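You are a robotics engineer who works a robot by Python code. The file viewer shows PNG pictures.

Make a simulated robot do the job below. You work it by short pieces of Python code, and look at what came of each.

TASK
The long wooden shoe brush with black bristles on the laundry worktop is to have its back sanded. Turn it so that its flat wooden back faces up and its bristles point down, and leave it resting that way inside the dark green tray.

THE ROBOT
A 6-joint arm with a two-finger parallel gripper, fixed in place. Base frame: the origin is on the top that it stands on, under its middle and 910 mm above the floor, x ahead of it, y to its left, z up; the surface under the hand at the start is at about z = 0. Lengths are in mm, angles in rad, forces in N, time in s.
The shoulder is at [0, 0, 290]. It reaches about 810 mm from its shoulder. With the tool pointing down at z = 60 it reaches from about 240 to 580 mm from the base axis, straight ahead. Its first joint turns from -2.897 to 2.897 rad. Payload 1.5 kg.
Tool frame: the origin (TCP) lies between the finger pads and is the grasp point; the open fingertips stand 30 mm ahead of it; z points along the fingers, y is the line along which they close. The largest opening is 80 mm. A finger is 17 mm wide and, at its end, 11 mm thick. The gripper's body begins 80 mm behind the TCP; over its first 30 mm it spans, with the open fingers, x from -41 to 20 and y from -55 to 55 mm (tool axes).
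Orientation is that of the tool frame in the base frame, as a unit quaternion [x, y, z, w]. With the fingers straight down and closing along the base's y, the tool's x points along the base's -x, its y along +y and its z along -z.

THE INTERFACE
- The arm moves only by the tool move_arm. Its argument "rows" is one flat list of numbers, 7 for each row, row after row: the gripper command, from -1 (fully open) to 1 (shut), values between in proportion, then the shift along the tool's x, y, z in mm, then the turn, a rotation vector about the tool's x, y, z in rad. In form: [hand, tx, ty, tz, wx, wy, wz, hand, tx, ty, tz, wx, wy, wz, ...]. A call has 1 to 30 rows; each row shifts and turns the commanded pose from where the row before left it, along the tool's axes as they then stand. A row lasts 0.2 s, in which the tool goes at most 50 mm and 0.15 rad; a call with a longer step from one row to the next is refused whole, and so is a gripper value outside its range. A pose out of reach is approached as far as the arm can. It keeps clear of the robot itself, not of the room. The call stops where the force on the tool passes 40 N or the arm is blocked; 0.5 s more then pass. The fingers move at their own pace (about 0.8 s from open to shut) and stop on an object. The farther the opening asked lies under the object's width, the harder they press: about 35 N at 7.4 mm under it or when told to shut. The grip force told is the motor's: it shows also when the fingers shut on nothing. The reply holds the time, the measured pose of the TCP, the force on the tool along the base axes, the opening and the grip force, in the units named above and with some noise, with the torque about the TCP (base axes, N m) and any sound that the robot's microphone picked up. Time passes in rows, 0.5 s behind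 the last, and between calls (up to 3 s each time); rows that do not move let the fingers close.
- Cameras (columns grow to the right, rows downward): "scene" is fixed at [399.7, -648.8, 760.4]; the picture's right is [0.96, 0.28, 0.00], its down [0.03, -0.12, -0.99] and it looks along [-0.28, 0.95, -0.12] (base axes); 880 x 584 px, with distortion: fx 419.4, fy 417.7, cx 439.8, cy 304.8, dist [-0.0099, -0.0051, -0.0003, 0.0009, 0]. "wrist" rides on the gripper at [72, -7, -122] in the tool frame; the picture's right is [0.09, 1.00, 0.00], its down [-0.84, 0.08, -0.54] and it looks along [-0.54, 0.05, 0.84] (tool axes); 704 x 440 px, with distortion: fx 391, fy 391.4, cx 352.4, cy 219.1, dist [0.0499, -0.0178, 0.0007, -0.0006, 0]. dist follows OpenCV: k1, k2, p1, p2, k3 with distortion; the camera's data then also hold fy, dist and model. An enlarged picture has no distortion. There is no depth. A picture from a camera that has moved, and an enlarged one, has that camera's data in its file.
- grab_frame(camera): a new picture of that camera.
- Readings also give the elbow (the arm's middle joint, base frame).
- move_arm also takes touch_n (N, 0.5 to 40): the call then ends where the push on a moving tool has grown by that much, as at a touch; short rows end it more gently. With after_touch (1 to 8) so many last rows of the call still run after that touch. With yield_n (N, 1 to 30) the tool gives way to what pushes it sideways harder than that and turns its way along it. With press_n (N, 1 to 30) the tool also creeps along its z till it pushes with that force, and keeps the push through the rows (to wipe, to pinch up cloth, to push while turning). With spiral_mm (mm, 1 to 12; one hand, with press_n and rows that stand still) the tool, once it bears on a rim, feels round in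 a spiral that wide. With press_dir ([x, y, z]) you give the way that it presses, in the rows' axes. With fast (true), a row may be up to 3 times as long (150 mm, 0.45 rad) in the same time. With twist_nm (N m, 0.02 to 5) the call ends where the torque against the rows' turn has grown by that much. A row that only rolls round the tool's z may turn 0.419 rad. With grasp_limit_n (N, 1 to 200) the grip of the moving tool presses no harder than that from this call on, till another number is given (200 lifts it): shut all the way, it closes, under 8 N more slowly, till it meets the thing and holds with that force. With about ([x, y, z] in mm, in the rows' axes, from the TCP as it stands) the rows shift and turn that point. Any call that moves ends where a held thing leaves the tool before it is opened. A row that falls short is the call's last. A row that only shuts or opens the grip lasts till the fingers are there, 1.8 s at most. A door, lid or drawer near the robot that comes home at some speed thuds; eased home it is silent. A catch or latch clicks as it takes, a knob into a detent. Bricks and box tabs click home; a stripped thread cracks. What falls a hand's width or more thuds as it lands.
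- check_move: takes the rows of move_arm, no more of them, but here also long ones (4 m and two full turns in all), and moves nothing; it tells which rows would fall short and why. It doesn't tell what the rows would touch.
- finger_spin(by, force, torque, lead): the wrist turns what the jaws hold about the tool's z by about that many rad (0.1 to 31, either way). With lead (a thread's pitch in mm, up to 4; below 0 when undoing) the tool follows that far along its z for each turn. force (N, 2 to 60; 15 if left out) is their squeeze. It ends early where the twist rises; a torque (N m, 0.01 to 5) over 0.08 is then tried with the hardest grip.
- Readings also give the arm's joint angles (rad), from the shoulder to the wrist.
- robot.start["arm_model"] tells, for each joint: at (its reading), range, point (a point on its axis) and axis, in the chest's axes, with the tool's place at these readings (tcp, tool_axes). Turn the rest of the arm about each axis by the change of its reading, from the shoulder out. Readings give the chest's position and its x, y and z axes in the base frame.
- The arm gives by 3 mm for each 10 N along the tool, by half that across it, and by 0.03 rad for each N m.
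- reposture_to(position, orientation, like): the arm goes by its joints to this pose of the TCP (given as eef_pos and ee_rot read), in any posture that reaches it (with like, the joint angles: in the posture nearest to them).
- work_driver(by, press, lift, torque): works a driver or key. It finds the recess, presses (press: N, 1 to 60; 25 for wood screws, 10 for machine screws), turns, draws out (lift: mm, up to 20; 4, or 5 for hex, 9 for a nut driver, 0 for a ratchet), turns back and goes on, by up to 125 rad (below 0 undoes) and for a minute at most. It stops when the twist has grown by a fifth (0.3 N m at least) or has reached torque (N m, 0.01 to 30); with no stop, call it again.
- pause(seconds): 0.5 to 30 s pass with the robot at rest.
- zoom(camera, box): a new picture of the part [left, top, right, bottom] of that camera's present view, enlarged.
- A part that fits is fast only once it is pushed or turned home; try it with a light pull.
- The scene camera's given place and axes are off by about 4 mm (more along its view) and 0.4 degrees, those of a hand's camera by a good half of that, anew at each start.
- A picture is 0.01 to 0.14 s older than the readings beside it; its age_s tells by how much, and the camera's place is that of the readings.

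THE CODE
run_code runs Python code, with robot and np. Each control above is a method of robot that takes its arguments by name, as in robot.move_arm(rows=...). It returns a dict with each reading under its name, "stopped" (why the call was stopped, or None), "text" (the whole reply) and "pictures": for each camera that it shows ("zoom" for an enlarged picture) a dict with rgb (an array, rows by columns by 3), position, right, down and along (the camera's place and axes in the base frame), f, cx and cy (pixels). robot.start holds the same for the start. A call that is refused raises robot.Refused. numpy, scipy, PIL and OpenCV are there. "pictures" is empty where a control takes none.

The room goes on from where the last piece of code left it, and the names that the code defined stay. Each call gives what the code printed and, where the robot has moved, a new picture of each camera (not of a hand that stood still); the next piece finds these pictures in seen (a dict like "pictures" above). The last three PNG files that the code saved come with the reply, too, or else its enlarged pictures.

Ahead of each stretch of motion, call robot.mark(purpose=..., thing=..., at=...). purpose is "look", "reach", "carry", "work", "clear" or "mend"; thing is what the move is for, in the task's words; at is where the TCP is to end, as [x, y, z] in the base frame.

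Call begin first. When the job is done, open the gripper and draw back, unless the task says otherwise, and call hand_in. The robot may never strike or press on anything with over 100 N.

Request:
begin()

```text
The code runs in /workdir/runs/start0.
clock: 0.0
eef_pos: [86.4, 276.7, 362.8]
ee_rot: [0.0, 1.0, 0.0, 0.0]
contact_force: [-0.3, -0.6, 0.5]
ft_torque: [0.01, 0.02, 0.0]
grip_width: 80.0
finger_force: 0.2
joint angles: [-1.267, -0.072, 0.0, 1.761, -0.538, 1.745, 0.728]
elbow: [0.8, 6.1, 591.5]
chest position: [-0.0, 0.0, 289.4]
chest axes: [[1.0, 0.0, 0.0], [0.0, 1.0, 0.0], [0.0, 0.0, 1.0]]
at 0 s; pictures: scene, wrist
```

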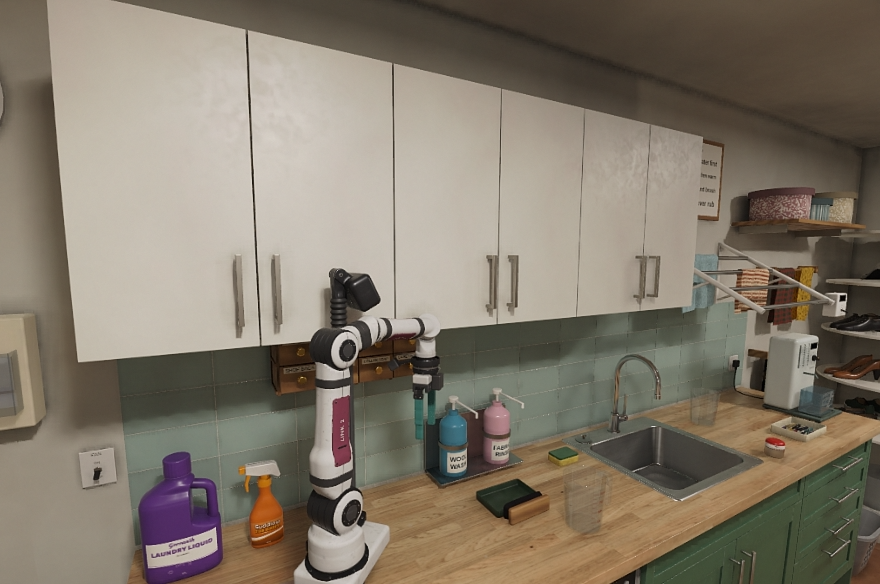

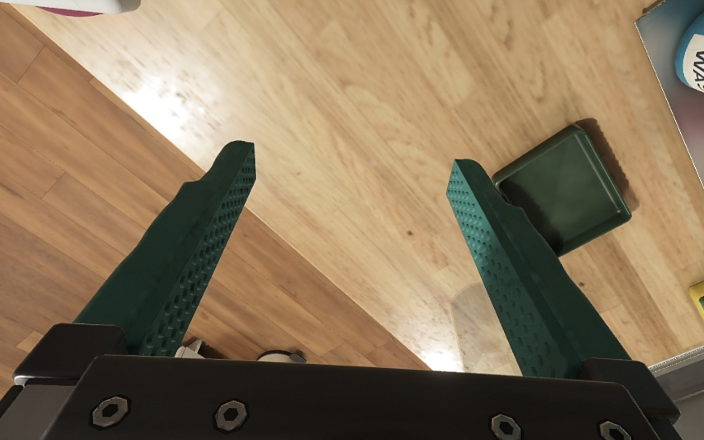

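```python
print(robot.start.keys())
print(robot.start['arm_model'])
for k,p in robot.start['pictures'].items():
    print(k,{a:b for a,b in p.items() if a!='rgb'})
z=robot.zoom(camera='scene',box=[455,450,605,550])
z2=robot.zoom(camera='scene',box=[400,380,700,580])
z3=robot.zoom(camera='wrist',box=[430,90,704,330])
print({a:b for a,b in z['pictures']['zoom'].items() if a!='rgb'})
```

```text
dict_keys(['stopped', 'text', 'clock', 'eef_pos', 'ee_rot', 'contact_force', 'ft_torque', 'grip_width', 'finger_force', 'joint angles', 'elbow', 'chest position', 'chest axes', 'pictures', 'arm_model'])
{'at': [-1.26641, -0.07103, 0.0, 1.76156, -0.53739, 1.74585, 0.72815], 'range': [[-2.86234, 2.86234], [-1.46608, 2.05949], [0.0, 0.0], [0.03491, 2.56563], [-2.86234, 2.86234], [-2.86234, 2.86234], [-3.00197, 3.00197]], 'point': [[0.0, 0.0, -100.0], [0.0, 0.0, 0.0], [-1.9, -6.1, 89.8], [2.6, 8.3, 301.4], [30.3, 96.5, 320.5], [87.0, 276.9, 297.7], [87.0, 276.9, 227.7]], 'axis': [[0.0, 0.0, -1.0], [-0.954, 0.2997, 0.0], [0.0, 0.0, 0.0], [-0.954, 0.2997, 0.0], [0.2975, 0.9472, -0.1195], [-0.5768, 0.6461, -0.4998], [-0.0003, 0.0002, -1.0]], 'slides': [False, False, False, False, False, False, False], 'tcp': [86.9, 276.9, 72.7], 'tool_axes': [[-1.0, -0.0005, 0.0003], [-0.0005, 1.0, 0.0002], [-0.0003, 0.0002, -1.0]]}
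scene {'position': array([ 399.7, -648.8,  760.4]), 'right': array([0.9594, 0.2819, 0.    ]), 'down': array([ 0.0338, -0.1151, -0.9928]), 'along': array([-0.2799,  0.9525, -0.1199]), 'f': 419.4, 'cx': 439.8, 'cy': 304.8, 'fy': 417.7, 'dist': array([-0.0099, -0.0051, -0.0003,  0.0009,  0.    ]), 'model': 'radial', 'age_s': 0.02}
wrist {'position': array([ 14.4, 271.9, 483.1]), 'right': array([-9.430e-02,  9.955e-01,  3.000e-04]), 'down': array([0.8368, 0.0791, 0.5417]), 'along': array([ 0.5392,  0.0513, -0.8405]), 'f': 391.0, 'cx': 352.4, 'cy': 219.1, 'fy': 391.4, 'dist': array([ 0.0499, -0.0178,  0.0007, -0.0006,  0.    ]), 'model': 'radial', 'age_s': 0.018}
{'position': array([ 399.7, -648.8,  760.4]), 'right': array([0.9594, 0.2819, 0.    ]), 'down': array([ 0.0338, -0.1151, -0.9928]), 'along': array([-0.2799,  0.9525, -0.1199]), 'f': 2392.3, 'cx': -76.6, 'cy': -832.9, 'age_s': 0.02}
at 0 s; pictures: 002_zoom.png, 003_zoom.png, 004_zoom.png
```

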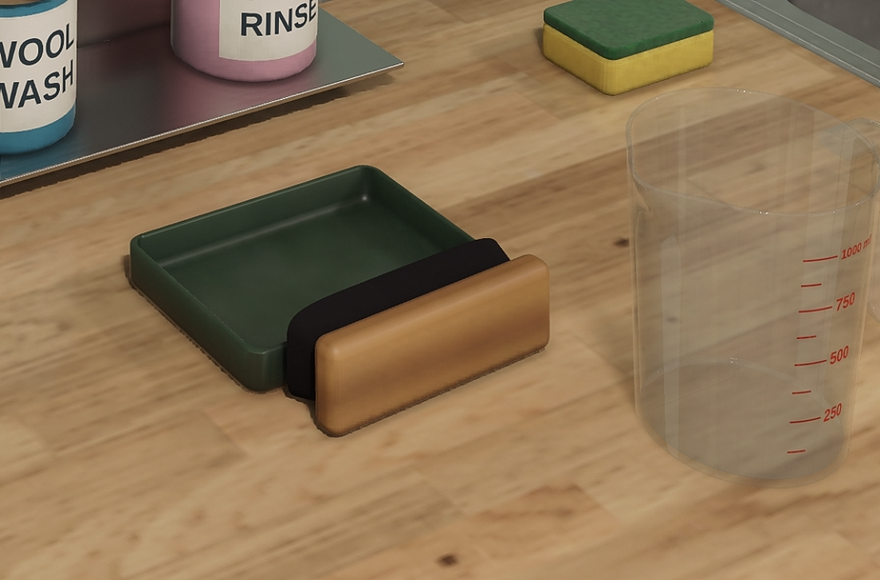

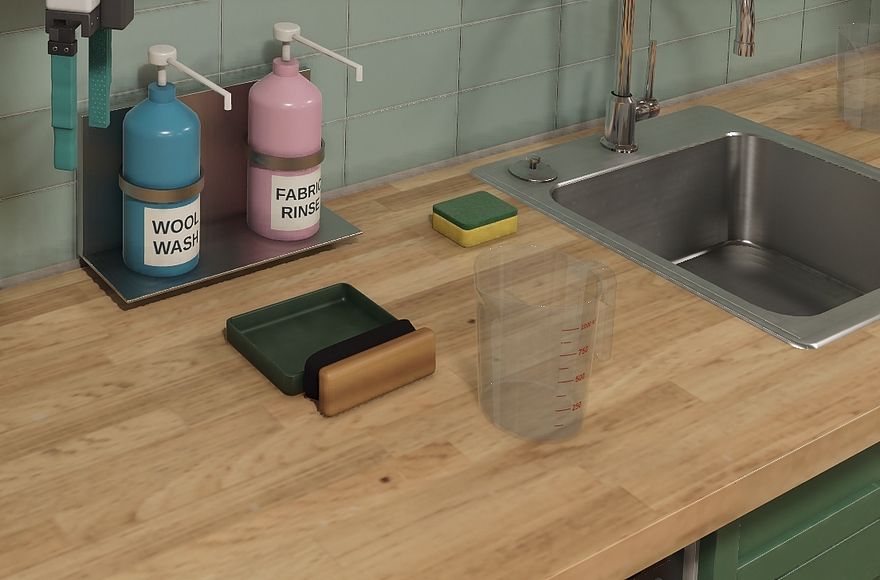

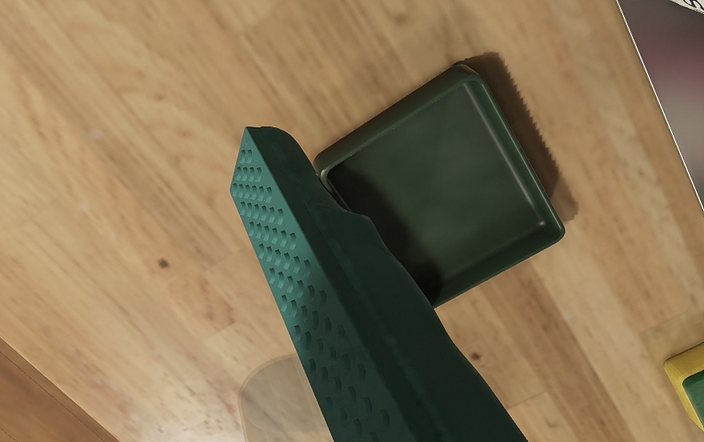

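```python
import cv2
from scipy.spatial.transform import Rotation as R
from PIL import Image
def ray(p,u,v):
    fy=p.get('fy',p['f'])
    if 'dist' in p:
        K=np.array([[p['f'],0,p['cx']],[0,fy,p['cy']],[0,0,1]])
        x,y=cv2.undistortPoints(np.array([[[u,v]]],float),K,np.array(p['dist'],float))[0,0]
    else:
        x=(u-p['cx'])/p['f'];y=(v-p['cy'])/fy
    d=x*np.array(p['right'])+y*np.array(p['down'])+np.array(p['along'])
    return np.array(p['position'],float),d/np.linalg.norm(d)
def onz(p,u,v,z=0):
    o,d=ray(p,u,v);return o+d*(z-o[2])/d[2]
def proj(p,P):
    q=np.array(P,float)-p['position'];x=q@p['right'];y=q@p['down'];z=q@p['along']
    x/=z;y/=z
    if 'dist' in p:
        k1,k2,p1,p2,k3=p['dist'];r=x*x+y*y;f=1+k1*r+k2*r*r+k3*r**3
        x,y=x*f+2*p1*x*y+p2*(r+2*x*x),y*f+p1*(r+2*y*y)+2*p2*x*y
    return np.array([p['cx']+p['f']*x,p['cy']+p.get('fy',p['f'])*y])
def tri(*obs):
    A=np.zeros((3,3));b=np.zeros(3);rs=[]
    for p,u,v in obs:
        o,d=ray(p,u,v);M=np.eye(3)-np.outer(d,d);A+=M;b+=M@o;rs.append((o,M))
    P=np.linalg.solve(A,b)
    return P,[np.linalg.norm(M@(P-o)) for o,M in rs]
np.set_printoptions(precision=3,suppress=True)
S1=z['pictures']['zoom'];S2=z2['pictures']['zoom'];W1=z3['pictures']['zoom']
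print('tray far-left',tri((S1,133,238),(W1,463,62)))
print('tray far-right',tri((S1,366,165),(W1,566,234)))
print('tray near-left',tri((S1,255,355),(W1,316,163)))
print('knot',tri((S1,622,242),(W1,476,357)))
print('knot2',tri((S1,448,560),(W1,164,264)))
for n,(u,v) in dict(bl=(331,437),br=(549,347),bl2=(316,428),trayNL=(252,391),trayFL=(132,285),jugL=(637,425),jugN=(760,485),jugR=(845,455)).items():
    print(n,onz(S1,u,v,0))
za=robot.zoom(camera='scene',box=[495,480,565,530])
zb=robot.zoom(camera='scene',box=[545,455,645,545])
zc=robot.zoom(camera='scene',box=[280,250,520,480])
```

```text
tray far-left (array([157.261, 560.253,  17.504]), [np.float64(7.651666364444315), np.float64(7.651666364444294)])
tray far-right (array([276.095, 690.404,  12.831]), [np.float64(0.01570297800615809), np.float64(0.015702978006111916)])
tray near-left (array([238.486, 483.902,  13.768]), [np.float64(4.4615118920414085), np.float64(4.461511892041458)])
knot (array([421.314, 690.032,  -9.145]), [np.float64(1.2150032650342708), np.float64(1.215003265034273)])
knot2 (array([345.227, 391.461,  -5.713]), [np.float64(0.3611468223459231), np.float64(0.36114682234595163)])
bl [283.924 455.447   0.   ]
br [384.305 560.555   0.   ]
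bl2 [275.99  460.281   0.   ]
trayNL [241.244 480.429   0.   ]
trayFL [164.675 553.739   0.   ]
jugL [428.191 507.41    0.   ]
jugN [484.344 477.472   0.   ]
jugR [525.073 512.216   0.   ]
at 0 s; pictures: 005_zoom.png, 006_zoom.png, 007_zoom.png
```

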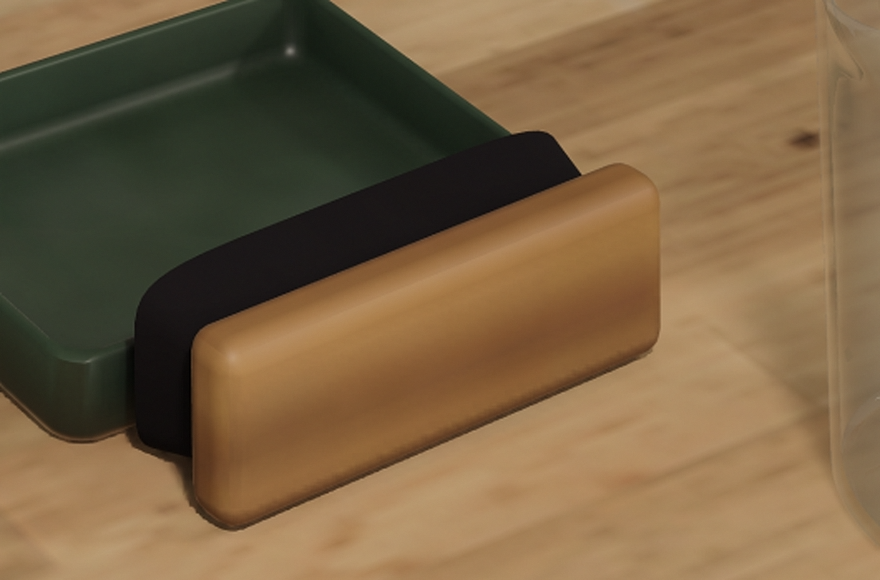

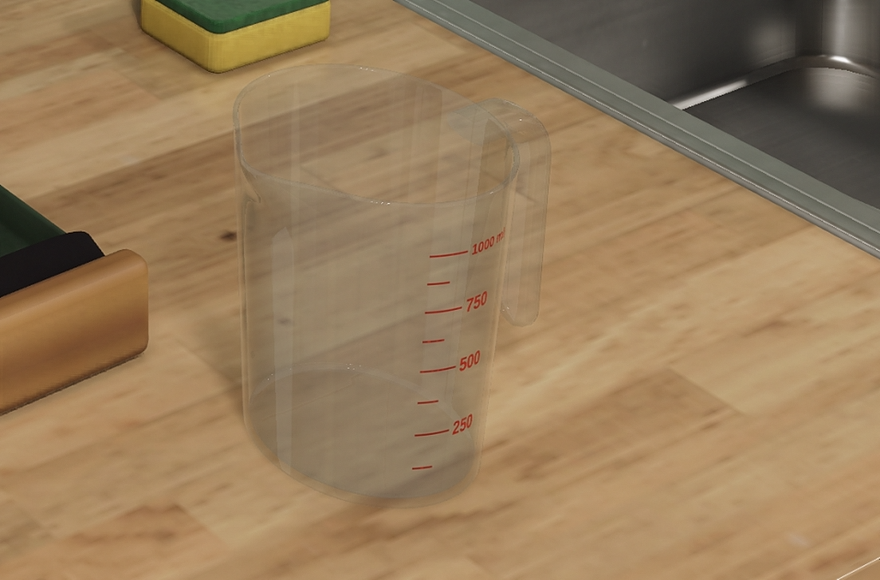

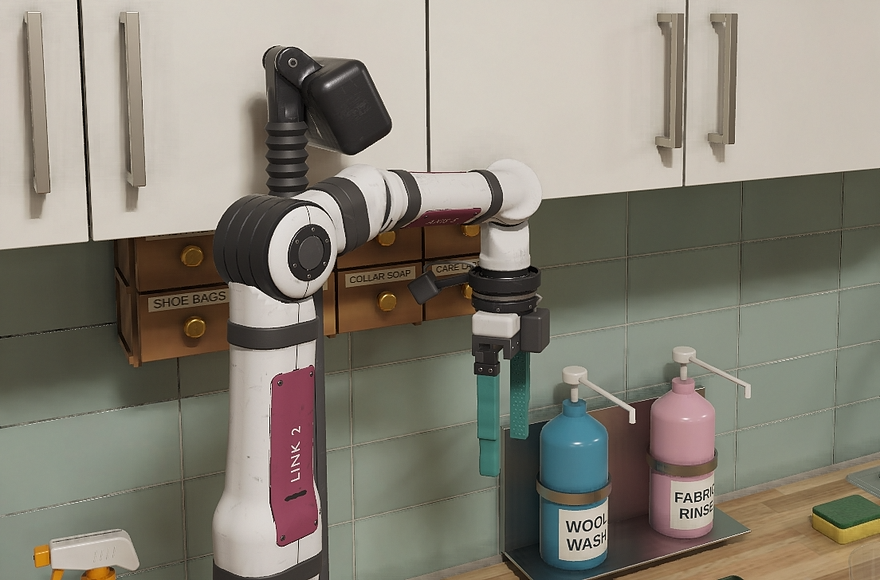

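```python
SA=za['pictures']['zoom'];SB=zb['pictures']['zoom'];SC=zc['pictures']['zoom']
W0=robot.start['pictures']['wrist'];S0=robot.start['pictures']['scene']
av=np.array([0.69,0.7238,0]);nv=np.array([0.7238,-0.69,0]);ez=np.array([0,0,1.])
an=lambda P:np.array([P@av,P@nv,P[2]])
for n,(u,v) in dict(standNL=(127,302),standNR=(362,232),standFL=(80,260),wall1=(0,288),wall2=(470,165),edge1=(630,578),edge2=(880,405),blue=(162,277)).items():
    P=onz(S2,u,v,0);print(n,P,an(P))
print('stand corner',tri((S2,127,302),(W0,635,22)))
zd=robot.zoom(camera='scene',box=[375,305,465,445])
ze=robot.zoom(camera='wrist',box=[560,0,704,200])
zf=robot.zoom(camera='wrist',box=[480,110,650,270])
```

```text
standNL [ 37.157 600.089   0.   ] [ 459.983 -387.167    0.   ]
standNR [283.3   844.269   0.   ] [ 806.559 -377.494    0.   ]
standFL [-44.98  674.405   0.   ] [ 457.098 -497.896    0.   ]
wall1 [-115.464  586.641    0.   ] [ 344.941 -488.355    0.   ]
wall2 [ 416.534 1090.907    0.   ] [1077.008 -451.238    0.   ]
edge1 [545.988 322.185   0.   ] [609.93  172.879   0.   ]
edge2 [813.671 632.632   0.   ] [1019.332  152.419    0.   ]
blue [ 62.324 664.519   0.   ] [ 523.982 -413.408    0.   ]
stand corner (array([ 42.126, 576.579,  13.149]), [np.float64(1.9321577740996188), np.float64(1.9321577740996556)])
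at 0 s; pictures: 008_zoom.png, 009_zoom.png, 010_zoom.png
```

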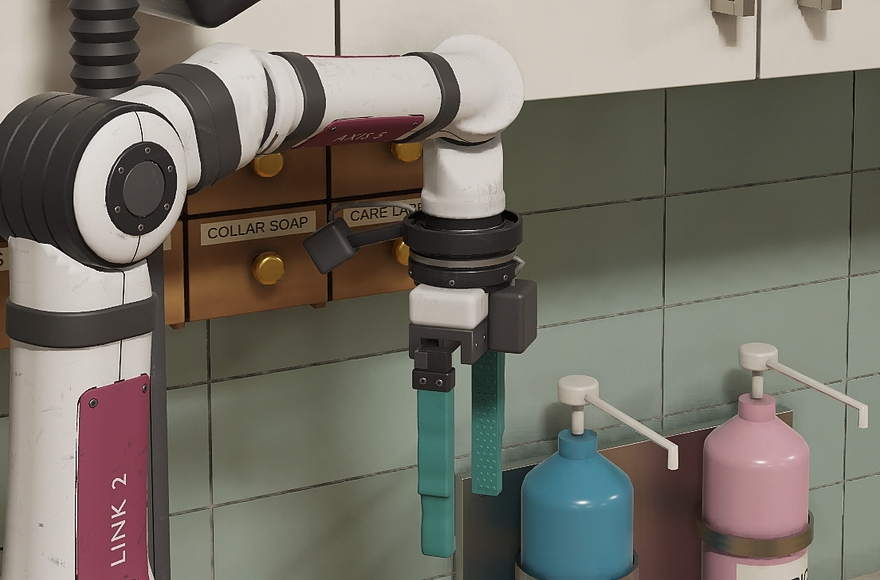

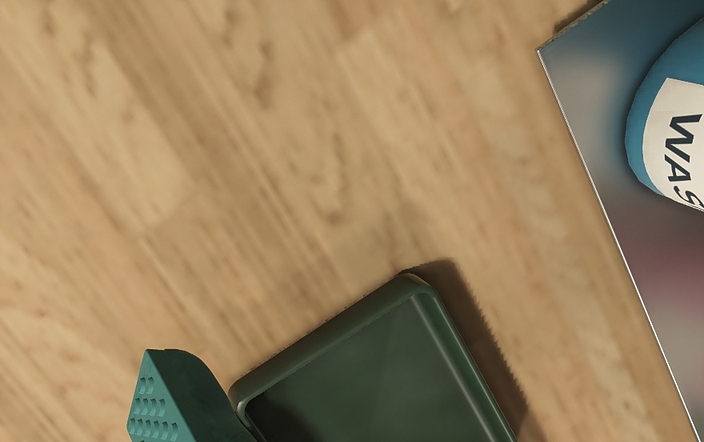

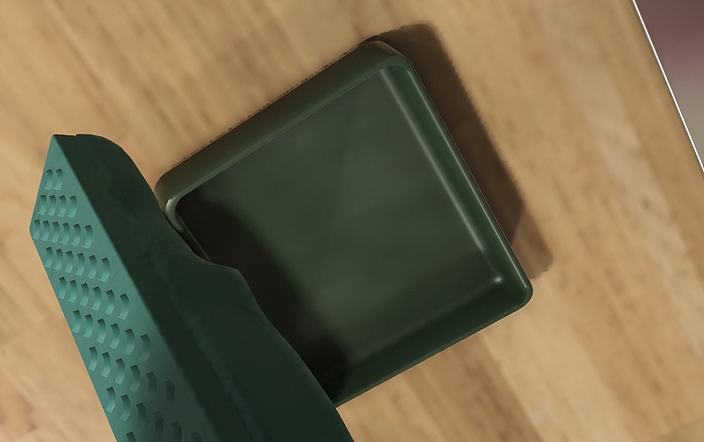

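```python
def pose(r): return np.array(r['eef_pos'],float),R.from_quat(r['ee_rot']).as_matrix()
p0,R0=pose(robot.start)
def tool_plane(p,u,v,x=8.5):
    o,d=ray(p,u,v);o=R0.T@(o-p0);d=R0.T@d
    return o+d*(x-o[0])/d[0]
WF=zf['pictures']['zoom']
for uv in [(53,134),(95,135),(120,147),(135,168),(160,205),(180,240),(200,257),(238,270),(252,298),(295,345),(325,390),(352,440)]:
    print(uv,tool_plane(WF,*uv))
for uv in [(455,159),(570,280),(600,318),(632,359),(583,365),(254,143),(235,141),(222,150),(201,180),(184,183),(150,228),(110,277),(74,321),(130,345)]:
    print(uv,tool_plane(W0,*uv))
zg=robot.zoom(camera='wrist',box=[0,120,352,440])
zh=robot.zoom(camera='scene',box=[470,472,555,528])
```

```text
(53, 134) [ 8.5   44.202 31.523]
(95, 135) [ 8.5   50.948 32.576]
(120, 147) [ 8.5   53.802 28.837]
(135, 168) [ 8.5   54.044 21.731]
(160, 205) [ 8.5   54.221 10.366]
(180, 240) [ 8.5   53.865  0.736]
(200, 257) [ 8.5   55.094 -3.346]
(238, 270) [ 8.5   59.025 -5.865]
(252, 298) [  8.5    58.309 -12.351]
(295, 345) [  8.5    59.578 -21.805]
(325, 390) [  8.5    59.381 -29.984]
(352, 440) [  8.5    58.511 -38.116]
(455, 159) [ 8.5   44.4   31.395]
(570, 280) [  8.5    58.121 -42.187]
(600, 318) [  8.5    58.91  -55.123]
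(632, 359) [  8.5    59.498 -66.247]
(583, 365) [  8.5    47.943 -68.688]
(254, 143) [  8.5   -38.586  29.472]
(235, 141) [  8.5   -46.159  29.714]
(222, 150) [  8.5   -48.609  19.953]
(201, 180) [  8.5   -48.515  -4.957]
(184, 183) [  8.5   -52.869  -7.884]
(150, 228) [  8.5   -52.553 -33.482]
(110, 277) [  8.5   -52.856 -52.903]
(74, 321) [  8.5   -53.045 -65.681]
(130, 345) [  8.5   -40.369 -70.607]
at 0 s; pictures: 011_zoom.png, 012_zoom.png
```

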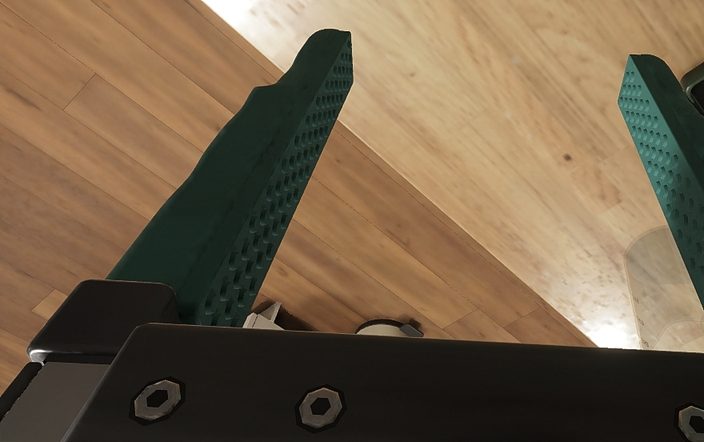

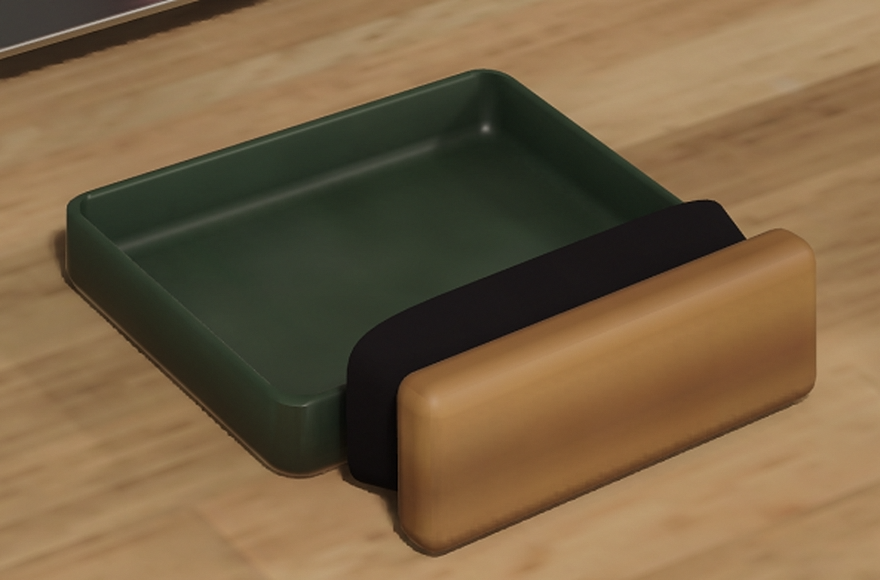

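```python
from scipy.optimize import least_squares
SH=zh['pictures']['zoom']
def raydist(p,uv,P,D):
    o,d=ray(p,*uv);c=np.cross(d,D);return (o-P)@c/np.linalg.norm(c)
def trayres(x):
    cx,cy,yaw,L,W,H,z0,t=x
    a=np.array([np.cos(yaw),np.sin(yaw),0]);n=np.array([a[1],-a[0],0]);c=np.array([cx,cy,z0]);r=[]
    def e(p,pts,P,D):
        for uv in pts:r.append(raydist(p,uv,P,D))
    e(SH,[(90,190),(280,127),(470,69)],c-n*W/2+ez*H,a)
    e(SH,[(510,79),(600,142),(680,200)],c+a*L/2+ez*H,n)
    e(SH,[(70,286),(170,378),(270,468)],c-a*L/2,n)
    e(SH,[(190,312),(275,387)],c-a*(L/2-t)+ez*H,n)
    e(SH,[(305,406),(340,394)],c+n*(W/2-1)+ez*H,a)
    e(SH,[(310,475),(345,463)],c+n*(W/2),a)
    e(WF,[(415,66),(470,172),(530,285)],c-n*W/2+ez*H,a)
    e(WF,[(520,309),(430,357),(342,404)],c+a*L/2+ez*H,n)
    e(WF,[(170,170),(265,106),(365,44)],c-a*L/2,n)
    e(WF,[(185,196),(390,66)],c-a*(L/2-t)+ez*H,n)
    return r
s=least_squares(trayres,[258,585,.81,176,112,22,0,4]);print(s.x,np.round(s.fun,1))
s=least_squares(lambda x:trayres(x)+[10*x[6]],[258,585,.81,176,112,22,0,4]);print(s.x,np.round(s.fun,1));tray0=s.x
# brush from the scene camera, on z=0
A=onz(SA,250,524,1);B=onz(SA,645,353,1);print(A,B,np.degrees(np.arctan2(*(B-A)[1::-1])))
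ab=(B-A)/np.linalg.norm(B-A);nb=np.array([ab[1],-ab[0],0])
def onpl(p,uv,P,N):
    o,d=ray(p,*uv);return o+d*((P-o)@N)/(d@N)
for uv in [(232,358),(650,190),(660,260),(440,275)]:
    P=onpl(SA,uv,A,nb);print(uv,P,(P-A)@ab)
for zz in (50,53):
  for uv in [(210,323),(410,240),(608,165),(250,233),(390,180),(520,132)]:
    P=onz(SA,*uv,zz);print(zz,uv,(P-A)@ab,(P-A)@nb)
```

```text
[258.652 586.72    0.788 172.284 121.91   20.671  -5.092   4.602] [ 0.  -0.3  0.7  0.8  0.2  0.2 -0.2 -0.2 -0.6 -0.5 -0.7 -0.2 -0.  -0.
  0.3 -0.5  0.   0.1 -0.3 -0.4 -0.5 -0.1  1.  -0.1  0.5  0.6]
[258.456 582.831   0.787 174.101 125.156  17.416  -0.022   6.99 ] [ 1.   0.6  1.6  0.9  0.3  0.3  0.4  0.4 -0.1 -0.3 -0.5 -1.4 -1.3  1.2
  1.5 -0.9 -0.5 -0.5 -0.3 -0.5 -0.6 -0.6  0.5 -0.5  0.3  0.4 -0.2]
[290.149 457.668   1.   ] [380.73  555.964   1.   ] 47.33899598958913
(232, 358) [285.422 452.538  47.017] -6.976310881476351
(650, 190) [380.629 555.855  46.209] 133.51881208959273
(660, 260) [383.661 559.144  25.41 ] 137.9922638950862
(440, 275) [331.379 502.41   46.465] 60.84216142029653
50 (210, 323) -5.381164888982151 -10.120085098787156
50 (410, 240) 60.767781452759415 -10.911431879248397
50 (608, 165) 127.81257511202959 -9.360082353843685
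50 (250, 233) 28.10490531098053 -34.03279535487351
50 (390, 180) 74.61990370677891 -33.37396548568822
50 (520, 132) 119.03152211618428 -32.32159422763564
53 (210, 323) -8.48104173127728 -6.57072014344636
53 (410, 240) 57.3885593978724 -7.358725087841414
53 (608, 165) 124.15022470554081 -5.813926869554029
53 (250, 233) 24.86361769925981 -30.382447670410734
53 (390, 180) 71.18218451399484 -29.726400021956717
53 (520, 132) 115.40625385917122 -28.678472899284397
at 0 s; pictures: none, as the robot has not moved
```

```python
from scipy.spatial.transform import Slerp
AM=robot.start['arm_model'];q_at=np.array(AM['at']);CH=np.array([0,0,289.4])
def fk(q,full=False):
    Rm=np.eye(3);t=np.zeros(3);pts=[]
    for i in range(7):
        ax=np.array(AM['axis'][i]);pt=np.array(AM['point'][i]);pts.append(Rm@pt+t+CH)
        if i==2:continue
        Ri=R.from_rotvec(ax/np.linalg.norm(ax)*(q[i]-q_at[i])).as_matrix()
        t=Rm@(pt-Ri@pt)+t;Rm=Rm@Ri
    P=Rm@np.array(AM['tcp'])+t+CH;Rt=Rm@np.array(AM['tool_axes']).T
    return (P,Rt,pts) if full else (P,Rt)
def ik(P,Rt,q0):
    def f(q):
        p,r=fk(q);return np.r_[p-P,200*R.from_matrix(r@Rt.T).as_rotvec(),1e-3*(q-q0)]
    s=least_squares(f,q0);return s.x,np.linalg.norm(s.fun[:6])
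def Rlean(yaw,phi,theta=0):
    a=np.array([np.cos(yaw),np.sin(yaw),0])
    zt=np.sin(phi)*a-np.cos(phi)*ez;xt=-np.cos(phi)*a-np.sin(phi)*ez
    M=np.c_[xt,np.cross(zt,xt),zt]
    return R.from_rotvec(-a*theta).as_matrix()@M
rad=np.radians
yb=rad(47.3);yt=0.788
at_=np.array([np.cos(yt),np.sin(yt),0]);nt_=np.array([at_[1],-at_[0],0]);ct=np.array([258.6,585,0])
cb=A+ab*63-nb*19;cb[2]=0
print('brush centre',cb, Rlean(yt,rad(45),rad(60)))
q=np.array(robot.start['joint angles'])
Rg=Rlean(yb,rad(45));Pg=cb+ez*28-30*Rg[:,2]
wps=[(p0,R0),(cb-ab*135+ez*210,Rlean(yb,rad(20))),(Pg-Rg[:,2]*40+ez*30,Rg),(Pg,Rg),(Pg+ez*45,Rg)]
Rf=Rlean(yt,rad(45),rad(62));Pf=ct+nt_*12+ez*35-30*Rf[:,2]
wps+=[(Pf+ez*30,Rf),(Pf,Rf)]
for (Pa,Ra),(Pb,Rb) in zip(wps,wps[1:]):
    sl=Slerp([0,1],R.from_matrix([Ra,Rb]))
    for u in (.25,.5,.75,1):
        q,e=ik(Pa+(Pb-Pa)*u,sl(u).as_matrix(),q)
        pts=fk(q,True)[2]
        print(q,round(e,2),np.round(an(pts[5])),np.round(an(pts[3])),round(np.linalg.norm(pts[5]-CH)))
    print()
```

```text
brush centre [318.87  516.872   0.   ] [[-0.065 -0.354  0.933]
 [-0.933  0.353  0.069]
 [-0.354 -0.866 -0.354]]
[-1.239  0.036  0.     1.782 -0.496  1.493  0.619] 0.0 [ 290. -133.  549.] [ 37. -17. 588.] 411
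[-1.204  0.153 -0.     1.789 -0.456  1.239  0.501] 0.0 [ 320. -134.  508.] [ 70. -29. 581.] 410
[-1.164  0.282 -0.     1.774 -0.415  0.994  0.369] 0.0 [ 351. -130.  465.] [105. -39. 569.] 413
[-1.119  0.425 -0.     1.728 -0.361  0.767  0.206] 0.0 [ 382. -122.  421.] [144. -46. 550.] 423

[-1.12   0.481 -0.     1.781 -0.43   0.528  0.398] 0.0 [ 381. -122.  386.] [157. -51. 542.] 412
[-1.12   0.555 -0.     1.816 -0.699  0.314  0.774] 0.0 [ 381. -122.  349.] [175. -56. 529.] 405
[-1.119  0.648 -0.     1.828 -1.569  0.211  1.693] 0.0 [ 382. -122.  309.] [195. -63. 510.] 402
[-1.117  0.759 -0.     1.813 -2.403  0.326  2.468] 0.0 [ 386. -122.  267.] [218. -69. 486.] 405

[-1.112  0.811 -0.     1.775 -2.451  0.335  2.508] 0.0 [ 393. -123.  252.] [227. -71. 474.] 413
[-1.107  0.863 -0.     1.734 -2.488  0.342  2.54 ] 0.0 [ 400. -123.  237.] [237. -73. 462.] 421
[-1.102  0.916 -0.     1.69  -2.517  0.348  2.563] 0.0 [ 407. -123.  223.] [245. -74. 448.] 430
[-1.098  0.968 -0.     1.643 -2.538  0.351  2.579] 0.0 [ 414. -123.  208.] [253. -75. 435.] 439

[-1.098  0.938 -0.     1.653 -2.491  0.333  2.539] 0.0 [ 414. -123.  220.] [249. -74. 443.] 437
[-1.098  0.909 -0.     1.662 -2.436  0.315  2.491] 0.0 [ 414. -123.  231.] [245. -73. 450.] 436
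[-1.098  0.88  -0.     1.669 -2.373  0.298  2.435] 0.0 [ 414. -123.  242.] [240. -71. 457.] 434
[-1.098  0.851 -0.     1.674 -2.3    0.281  2.368] 0.0 [ 414. -123.  253.] [235. -70. 465.] 433

[-1.241  0.936 -0.     1.529 -1.74   0.557  1.594] 0.0 [ 416. -191.  243.] [ 236. -108.  443.] 460
[-1.36   1.075 -0.     1.315 -1.631  0.887  1.187] 0.0 [ 419. -257.  222.] [ 237. -146.  406.] 496
[-1.453  1.269 -0.     1.012 -1.662  1.223  0.819] 0.0 [ 422. -317.  190.] [ 236. -177.  350.] 537
[-1.523  1.598 -0.     0.449 -1.78   1.576  0.318] 0.0 [ 425. -368.  150.] [ 226. -196.  251.] 579

[-1.523  1.639 -0.     0.389 -1.777  1.582  0.297] 0.0 [ 425. -368.  142.] [ 225. -195.  239.] 581
[-1.523  1.701  0.     0.287 -1.774  1.596  0.252] 0.0 [ 425. -368.  135.] [ 222. -192.  221.] 583
[-1.522  1.752 -0.     0.207 -1.769  1.6    0.221] 1.05 [ 424. -366.  128.] [ 219. -189.  206.] 583
[-1.522  1.765  0.     0.207 -1.768  1.589  0.238] 2.48 [ 422. -365.  121.] [ 218. -189.  202.] 583
at 0 s; pictures: none, as the robot has not moved
```

```python
last=robot.start
def rows_from(P,Rm,seq):
    rows=[]
    for Pn,Rn,g in seq:
        rows+= [float(g)]+list(map(float,Rm.T@(Pn-P)))+list(map(float,R.from_matrix(Rm.T@Rn).as_rotvec()))
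        P,Rm=Pn,Rn
    return rows
def gcmd(w): return 1-2*w/80
def seg(Pa,Ra,Pb,Rb,n,ga,gb=None,ease=True):
    gb=ga if gb is None else gb
    sl=Slerp([0,1],R.from_matrix([Ra,Rb]));out=[]
    for i in range(1,n+1):
        u=i/n
        if ease:u=0.5*u+0.5*(3*u*u-2*u**3)
        u=min(u,1)
        out.append((Pa+(Pb-Pa)*u,sl(u).as_matrix(),ga+(gb-ga)*u))
    return out
def run(seq,**kw):
    global last
    P,Rm=pose(last)
    last=robot.move_arm(rows=rows_from(P,Rm,seq),**kw);print(last['text']);return last
Pw=cb-ab*135+ez*180;Rw=Rlean(yb,rad(20))
robot.mark(purpose='reach',thing='wooden shoe brush',at=list(map(float,Pg-ab*15)))
run(seg(p0,R0,Pw,Rw,9,-1))
```

```text
clock: 2.2
eef_pos: [227.1, 416.5, 178.3]
ee_rot: [-0.396, 0.902, 0.07, 0.157]
contact_force: [-0.6, 0.8, -0.4]
ft_torque: [0.01, 0.05, -0.01]
grip_width: 80.0
finger_force: 0.1
joint angles: [-1.117, 0.473, 0.0, 1.773, -0.351, 0.661, 0.255]
elbow: [70.2, 148.4, 546.4]
joints allow a turn about the tool's z of: [2.618, -3.142]
chest position: [-0.0, 0.0, 289.4]
chest axes: [[1.0, 0.0, 0.0], [0.0, 1.0, 0.0], [0.0, 0.0, 1.0]]
at 2 s; pictures: scene, wrist
```

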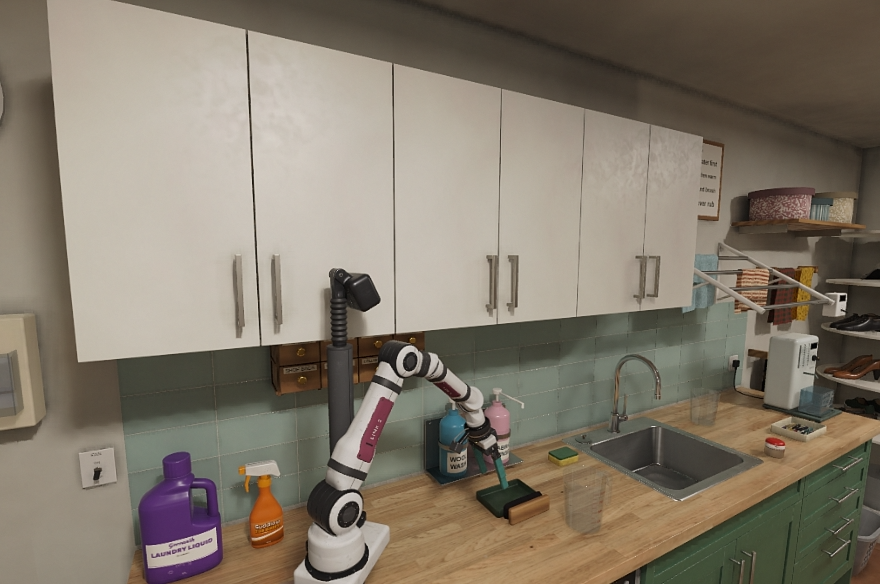

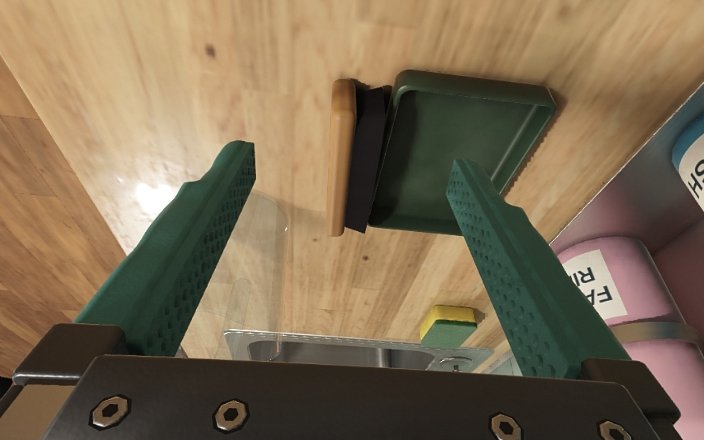

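```python
r1=last;W2=seen['wrist']
WA=robot.zoom(camera='wrist',box=[290,60,580,245])['pictures']['zoom']
WB=robot.zoom(camera='wrist',box=[305,62,435,143])['pictures']['zoom']
WC=robot.zoom(camera='wrist',box=[295,165,425,246])['pictures']['zoom']
print({a:b for a,b in WA.items() if a!='rgb'})
```

```text
{'position': array([159.3, 331.6, 270.4]), 'right': array([-0.791,  0.611, -0.031]), 'down': array([0.352, 0.496, 0.794]), 'along': array([ 0.5  ,  0.617, -0.608]), 'f': 941.0, 'cx': 156.7, 'cy': 379.4, 'age_s': 0.037}
at 2 s; pictures: 015_zoom.png, 016_zoom.png, 017_zoom.png
```

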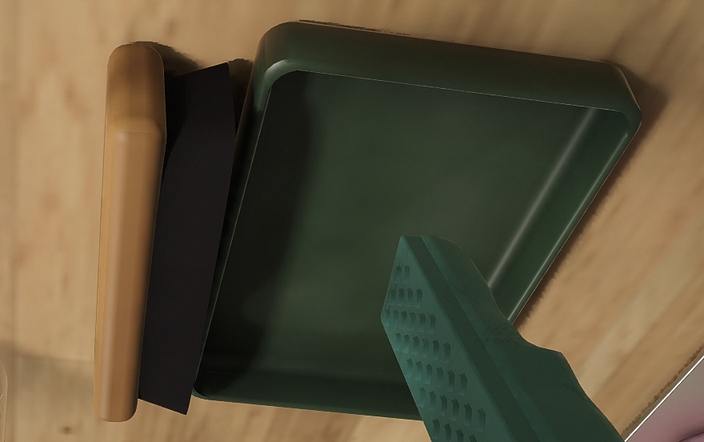

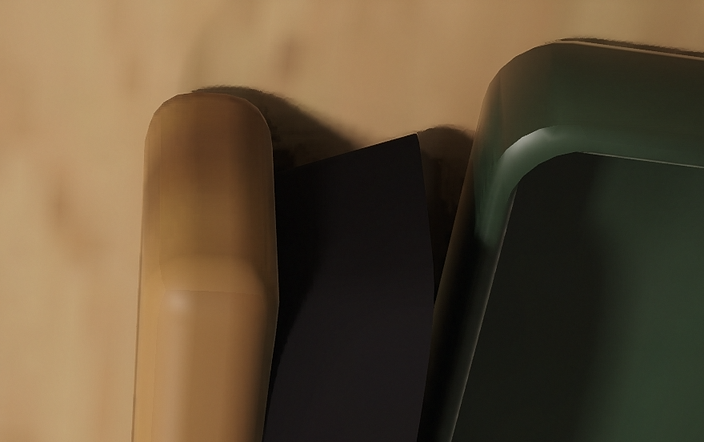

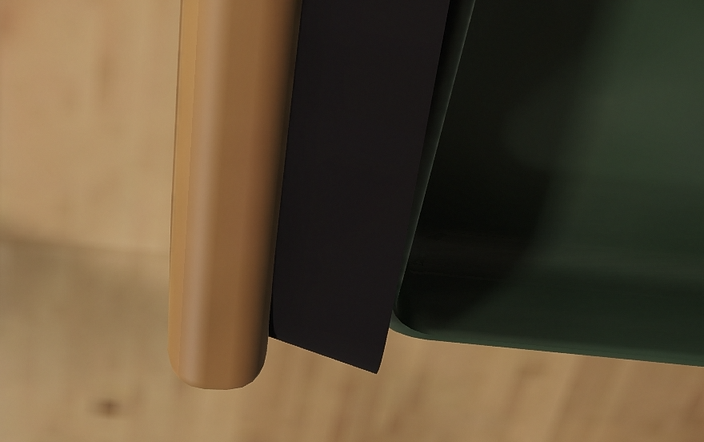

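```python
p1,R1=pose(r1)
def cray(p,uv,cal,Rt=None):
    o,d=ray(p,*uv)
    if Rt is None: return o+cal[6:9],R.from_rotvec(cal[9:12]).apply(d)
    return o+Rt@cal[0:3],R.from_rotvec(Rt@cal[3:6]).apply(d)
def sd_rbox(Q,h,r):
    q=np.abs(Q)-(h-r);return np.linalg.norm(np.maximum(q,0),axis=-1)+np.minimum(q.max(-1),0)-r
wood_obs=[(SA,None,[(192,400),(193,480),(205,513),(235,529),(300,502),(450,437),(600,372),(654,347),(660,300),(660,210),(650,177),(620,163),(560,183),(410,241),(260,302),(198,331)]),
 (WB,R1,[(145,160),(140,280),(134,420),(160,105),(205,93),(255,103),(273,150),(277,290),(266,420)]),
 (WC,R1,[(180,20),(174,200),(169,340),(180,378),(220,389),(255,381),(268,330),(283,170),(297,30)])]
br_obs=[(SA,None,[(135,330),(136,420),(143,295),(175,267),(250,233),(390,180),(480,145),(530,131),(552,135),(570,159),(145,446),(175,454)]),
 (WB,R1,[(290,171),(350,152),(416,134),(425,200),(433,280)]),(WC,R1,[(280,339),(330,357),(378,373),(388,335)]),(WA,R1,[(222,220),(208,300)])]
th=np.linspace(0,2*np.pi,240,endpoint=False)
def bframe(b):
    a=np.array([np.cos(b[3]),np.sin(b[3]),0]);n=np.array([a[1],-a[0],0])
    return b[:3],R.from_rotvec(-a*b[4]).as_matrix()@np.c_[a,ez,n]   # long, width, back normal
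def bristle_pts(b):
    c,M=bframe(b);L,Wd,T,r,h,L0,W0_,L1,W1_,e=b[5:15]
    cx=np.sign(np.cos(th))*np.abs(np.cos(th))**(2/e);sy=np.sign(np.sin(th))*np.abs(np.sin(th))**(2/e)
    Q=np.r_[np.c_[cx*L0/2,sy*W0_/2,0*th-T/2],np.c_[cx*L1/2,sy*W1_/2,0*th-T/2-h]]
    return c+Q@M.T
from scipy.spatial import ConvexHull
def hull_d(P,o,d):
    u=np.cross(d,ez);u/=np.linalg.norm(u);v=np.cross(d,u)
    X=np.c_[(P-o)@u,(P-o)@v];return ConvexHull(X).equations[:,2].max()
def allres(x,extra=None):
    cal=x[:12];cx,cy,yaw,L,W,H,z0,t=x[12:20];b=x[20:35];r=[]
    a=np.array([np.cos(yaw),np.sin(yaw),0]);n=np.array([a[1],-a[0],0]);c=np.array([cx,cy,z0])
    def e(p,Rt,pts,P,D):
        for uv in pts:
            o,d=cray(p,uv,cal,Rt);cc=np.cross(d,D);r.append((o-P)@cc/np.linalg.norm(cc)/0.7)
    e(SH,None,[(90,190),(280,127),(470,69)],c-n*(W/2-.6)+ez*(H-.6),a)
    e(SH,None,[(510,79),(600,142),(680,200)],c+a*(L/2-.6)+ez*(H-.6),n)
    e(SH,None,[(70,286),(170,378),(270,468)],c-a*(L/2-1),n)
    e(SH,None,[(190,312),(275,387)],c-a*(L/2-t)+ez*H,n)
    e(SH,None,[(310,475),(345,463)],c+n*(W/2-1),a)
    e(WF,R0,[(415,66),(470,172),(530,285)],c-n*(W/2-.6)+ez*(H-.6),a)
    e(WF,R0,[(520,309),(430,357),(342,404)],c+a*(L/2-.6)+ez*(H-.6),n)
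    e(WF,R0,[(170,170),(265,106),(365,44)],c-a*(L/2-1),n)
    e(WF,R0,[(185,196),(390,66)],c-a*(L/2-t)+ez*H,n)
    e(WA,R1,[(305,22),(450,40),(600,61)],c-a*(L/2-1),n)
    e(WA,R1,[(305,71),(460,91),(615,111)],c-a*(L/2-t)+ez*H,n)
    e(WA,R1,[(638,130),(575,228),(516,321)],c-n*(W/2-.6)+ez*(H-.6),a)
    e(WC,R1,[(430,338),(560,352),(700,366)],c+a*(L/2-.6)+ez*(H-.6),n)
    e(WB,R1,[(513,198),(452,435)],c+n*(W/2-t)+ez*H,a)
    e(WC,R1,[(474,5),(400,295)],c+n*(W/2-t)+ez*H,a)
    # knots on the worktop
    for K,obs in ((np.r_[x[35:37],z0],[(S1,None,(448,560)),(W1,R0,(164,264)),(W2,R1,(210,51))]),(np.r_[x[37:39],z0],[(S1,None,(622,242)),(W1,R0,(476,357)),(W2,R1,(362,311))])):
        for p,Rt,uv in obs:
            o,d=cray(p,uv,cal,Rt);r+=list(np.cross(K-o,d)/1.0)
    cw,M=bframe(b)
    for p,Rt,pts in wood_obs:
        for uv in pts:
            o,d=cray(p,uv,cal,Rt);ts=(cw-o)@d+np.linspace(-100,100,801)
            r.append(sd_rbox((o+ts[:,None]*d-cw)@M,b[5:8]/2,b[8]).min()/0.5)
    BP=bristle_pts(b)
    for p,Rt,pts in br_obs:
        for uv in pts: r.append(hull_d(BP,*cray(p,uv,cal,Rt))/0.5)
    # finger symmetry
    def tp(uv):
        o,d=cray(W0,uv,cal,R0);o=R0.T@(o-p0);d=R0.T@d;return o+d*(8.5-o[0])/d[0]
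    f1,f2=tp((455,159)),tp((254,143));r+=[(f1[1]+f2[1])/2/.7,(f1[2]-f2[2])/1.5,((f1[2]+f2[2])/2-30)/2]
    r+=[(tp((600,318))[1]+tp((110,277))[1])/2/.7]
    r+=list(cal[:3]/2.5)+list(cal[3:6]/.005)+list(cal[6:9]/4.5)+list(cal[9:12]/.007)+[z0/2,(b[2]-b[6]/2-z0)/.5]
    return np.array(r)
x0=np.r_[np.zeros(12),258.6,585,.788,172,122,20.5,0,4.5, 327,510,25,yb,0,150,50,17,5,22,135,42,145,48,4, 345,391,421,690]
sc=np.r_[[1]*3,[.002]*3,[1]*3,[.002]*3,1,1,.01,1,1,1,1,1,1,1,1,.01,.01,[1]*9,.2,[1]*4]
s=least_squares(allres,x0,x_scale=sc,loss='soft_l1',diff_step=None,max_nfev=40);X=s.x
print('cal',X[:12]);print('tray',X[12:20]);print('brush',X[20:35]);print(np.round(s.fun,1))
print('sd',np.sqrt(np.diag(np.linalg.pinv(s.jac.T@s.jac))))
```

```text
cal [-1.44  -2.028  2.918 -0.006 -0.002  0.009 -2.557 -2.367 -1.34   0.005
  0.    -0.001]
tray [258.137 578.696   0.783 167.767 117.834  25.637   2.349   1.316]
brush [327.306 514.383  26.287   0.827   0.039 149.068  48.033  17.516   6.016
  20.201 133.583  39.135 145.221  49.568   6.628]
[  0.3  -0.7   0.3   0.8  -0.1  -0.1   0.1   0.1  -0.5   0.1  -0.1  -0.2
   0.1  -1.   -0.1   0.3   0.1   0.2   0.3   0.1   1.2  -0.5   0.3  -0.2
   0.1   0.3  -0.4   0.3  -0.   -0.4   0.8   0.4  -0.5  -0.1  -0.6  -0.9
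   0.3   0.2   0.   -0.5  -0.2  -0.3  -0.4   0.4   0.    0.3  -0.4   0.5
  -0.2  -0.4   0.6   1.    0.2   0.2   0.3  52.  -41.3  -3.5  -0.1  -0.3
   0.2   0.2   0.1  -0.1  -0.3   0.    0.4   0.3   0.3  -0.6   0.    0.9
   0.5  -0.1   0.1   0.   -0.1  -0.3  -0.1   0.2   0.4   0.2   0.4   0.4
  -0.3  -0.   -0.8  -0.2   0.2  -0.   -0.8  -1.1   0.   -0.1   0.    0.3
   0.5  -0.3  -0.1  -0.3  -0.2  -0.    0.1  -0.   -0.1   0.2   0.   -0.
   0.1   0.1  -0.1   0.3   0.5  -0.8  -0.4   1.   -0.2  -0.6   0.2  -0.6
  -0.8   1.2  -1.1  -0.5   1.8  -0.6  -0.5  -0.3   0.7   0.1  -0.1   1.2
  -0.2]
sd [1.196 0.805 2.25  0.003 0.004 0.004 4.494 4.365 3.984 0.002 0.004 0.003
 0.875 2.188 0.006 1.759 1.691 1.324 2.375 1.004 1.077 2.07  2.302 0.005
 0.009 1.16  0.861 0.422 0.806 0.36  3.541 4.503 1.345 1.095 0.821 1.53
 1.951 1.719 3.264]
at 2 s; pictures: none, as the robot has not moved
```

```python
def res2(x):
    r=allres(x);r[55:58]=0;return r
s=least_squares(res2,X,x_scale=sc,loss='soft_l1',max_nfev=40);X=s.x
print('cal',X[:12]);print('tray',X[12:20]);print('brush',X[20:35],s.cost)
def cproj(p,P,Rt=None):
    cal=X[:12];q=dict(p)
    if Rt is None: Rr=R.from_rotvec(cal[9:12]);q['position']=p['position']+cal[6:9]
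    else: Rr=R.from_rotvec(Rt@cal[3:6]);q['position']=p['position']+Rt@cal[:3]
    for k in('right','down','along'):q[k]=Rr.apply(np.array(p[k]))
    return proj(q,P)
def conz(p,uv,z,Rt=None):
    o,d=cray(p,uv,X[:12],Rt);return o+d*(z-o[2])/d[2]
def ctri(*obs):
    A_=np.zeros((3,3));b=np.zeros(3);rs=[]
    for p,Rt,uv in obs:
        o,d=cray(p,uv,X[:12],Rt);M=np.eye(3)-np.outer(d,d);A_+=M;b+=M@o;rs.append((o,M))
    P=np.linalg.solve(A_,b);return P,np.round([np.linalg.norm(M@(P-o)) for o,M in rs],1)
yt=X[14];at_=np.array([np.cos(yt),np.sin(yt),0]);nt_=np.array([at_[1],-at_[0],0]);ct=np.r_[X[12:14],0]
tc=lambda P:np.array([(P-ct)@at_,(P-ct)@nt_,P[2]])
P,e=ctri((SH,None,(486,128)),(WF,R0,(497,280)));print('floor corner glint',tc(P),e)
P,e=ctri((SH,None,(86,198)),(WF,R0,(400,62)),(WA,R1,(629,119)));print('rim corner',tc(P),e)
P,e=ctri((SH,None,(292,402)),(WF,R0,(170,208)),(WB,R1,(520,150)));print('rim corner',tc(P),e)
P,e=ctri((S2,None,(127,302)),(W0,R0,(635,22)));print('stand corner',tc(P),e)
im=(np.clip((WA['rgb']/255.)**0.5,0,1)*255).astype(np.uint8);Image.fromarray(im).resize((1408,884)).save('a.png')
im=(np.clip((SH['rgb']/255.)**0.5,0,1)*255).astype(np.uint8);Image.fromarray(im).save('b.png')
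WD=robot.zoom(camera='wrist',box=[470,70,580,140])['pictures']['zoom']
Image.fromarray((np.clip((WD['rgb']/255.)**0.55,0,1)*255).astype(np.uint8)).save('c.png')
```

```text
cal [-0.973 -2.09   2.346 -0.005 -0.003  0.009 -1.497 -4.337 -0.735  0.005
  0.    -0.   ]
tray [258.183 578.875   0.783 167.931 117.922  25.901   1.786   1.137]
brush [327.558 514.274  26.056   0.827   0.039 149.526  48.457  17.627   6.304
  20.244 133.234  40.156 145.406  49.54    6.694] 11.265375165685871
floor corner glint [ 75.458 -50.157  10.406] [0.3 0.3]
rim corner [-78.239 -54.546  25.911] [2.5 1.9 1. ]
rim corner [-80.966  57.759  25.941] [0.2 0.5 0.6]
stand corner [-159.494 -142.199   24.964] [0.3 0.3]
at 2 s; pictures: a.png, b.png, c.png
```

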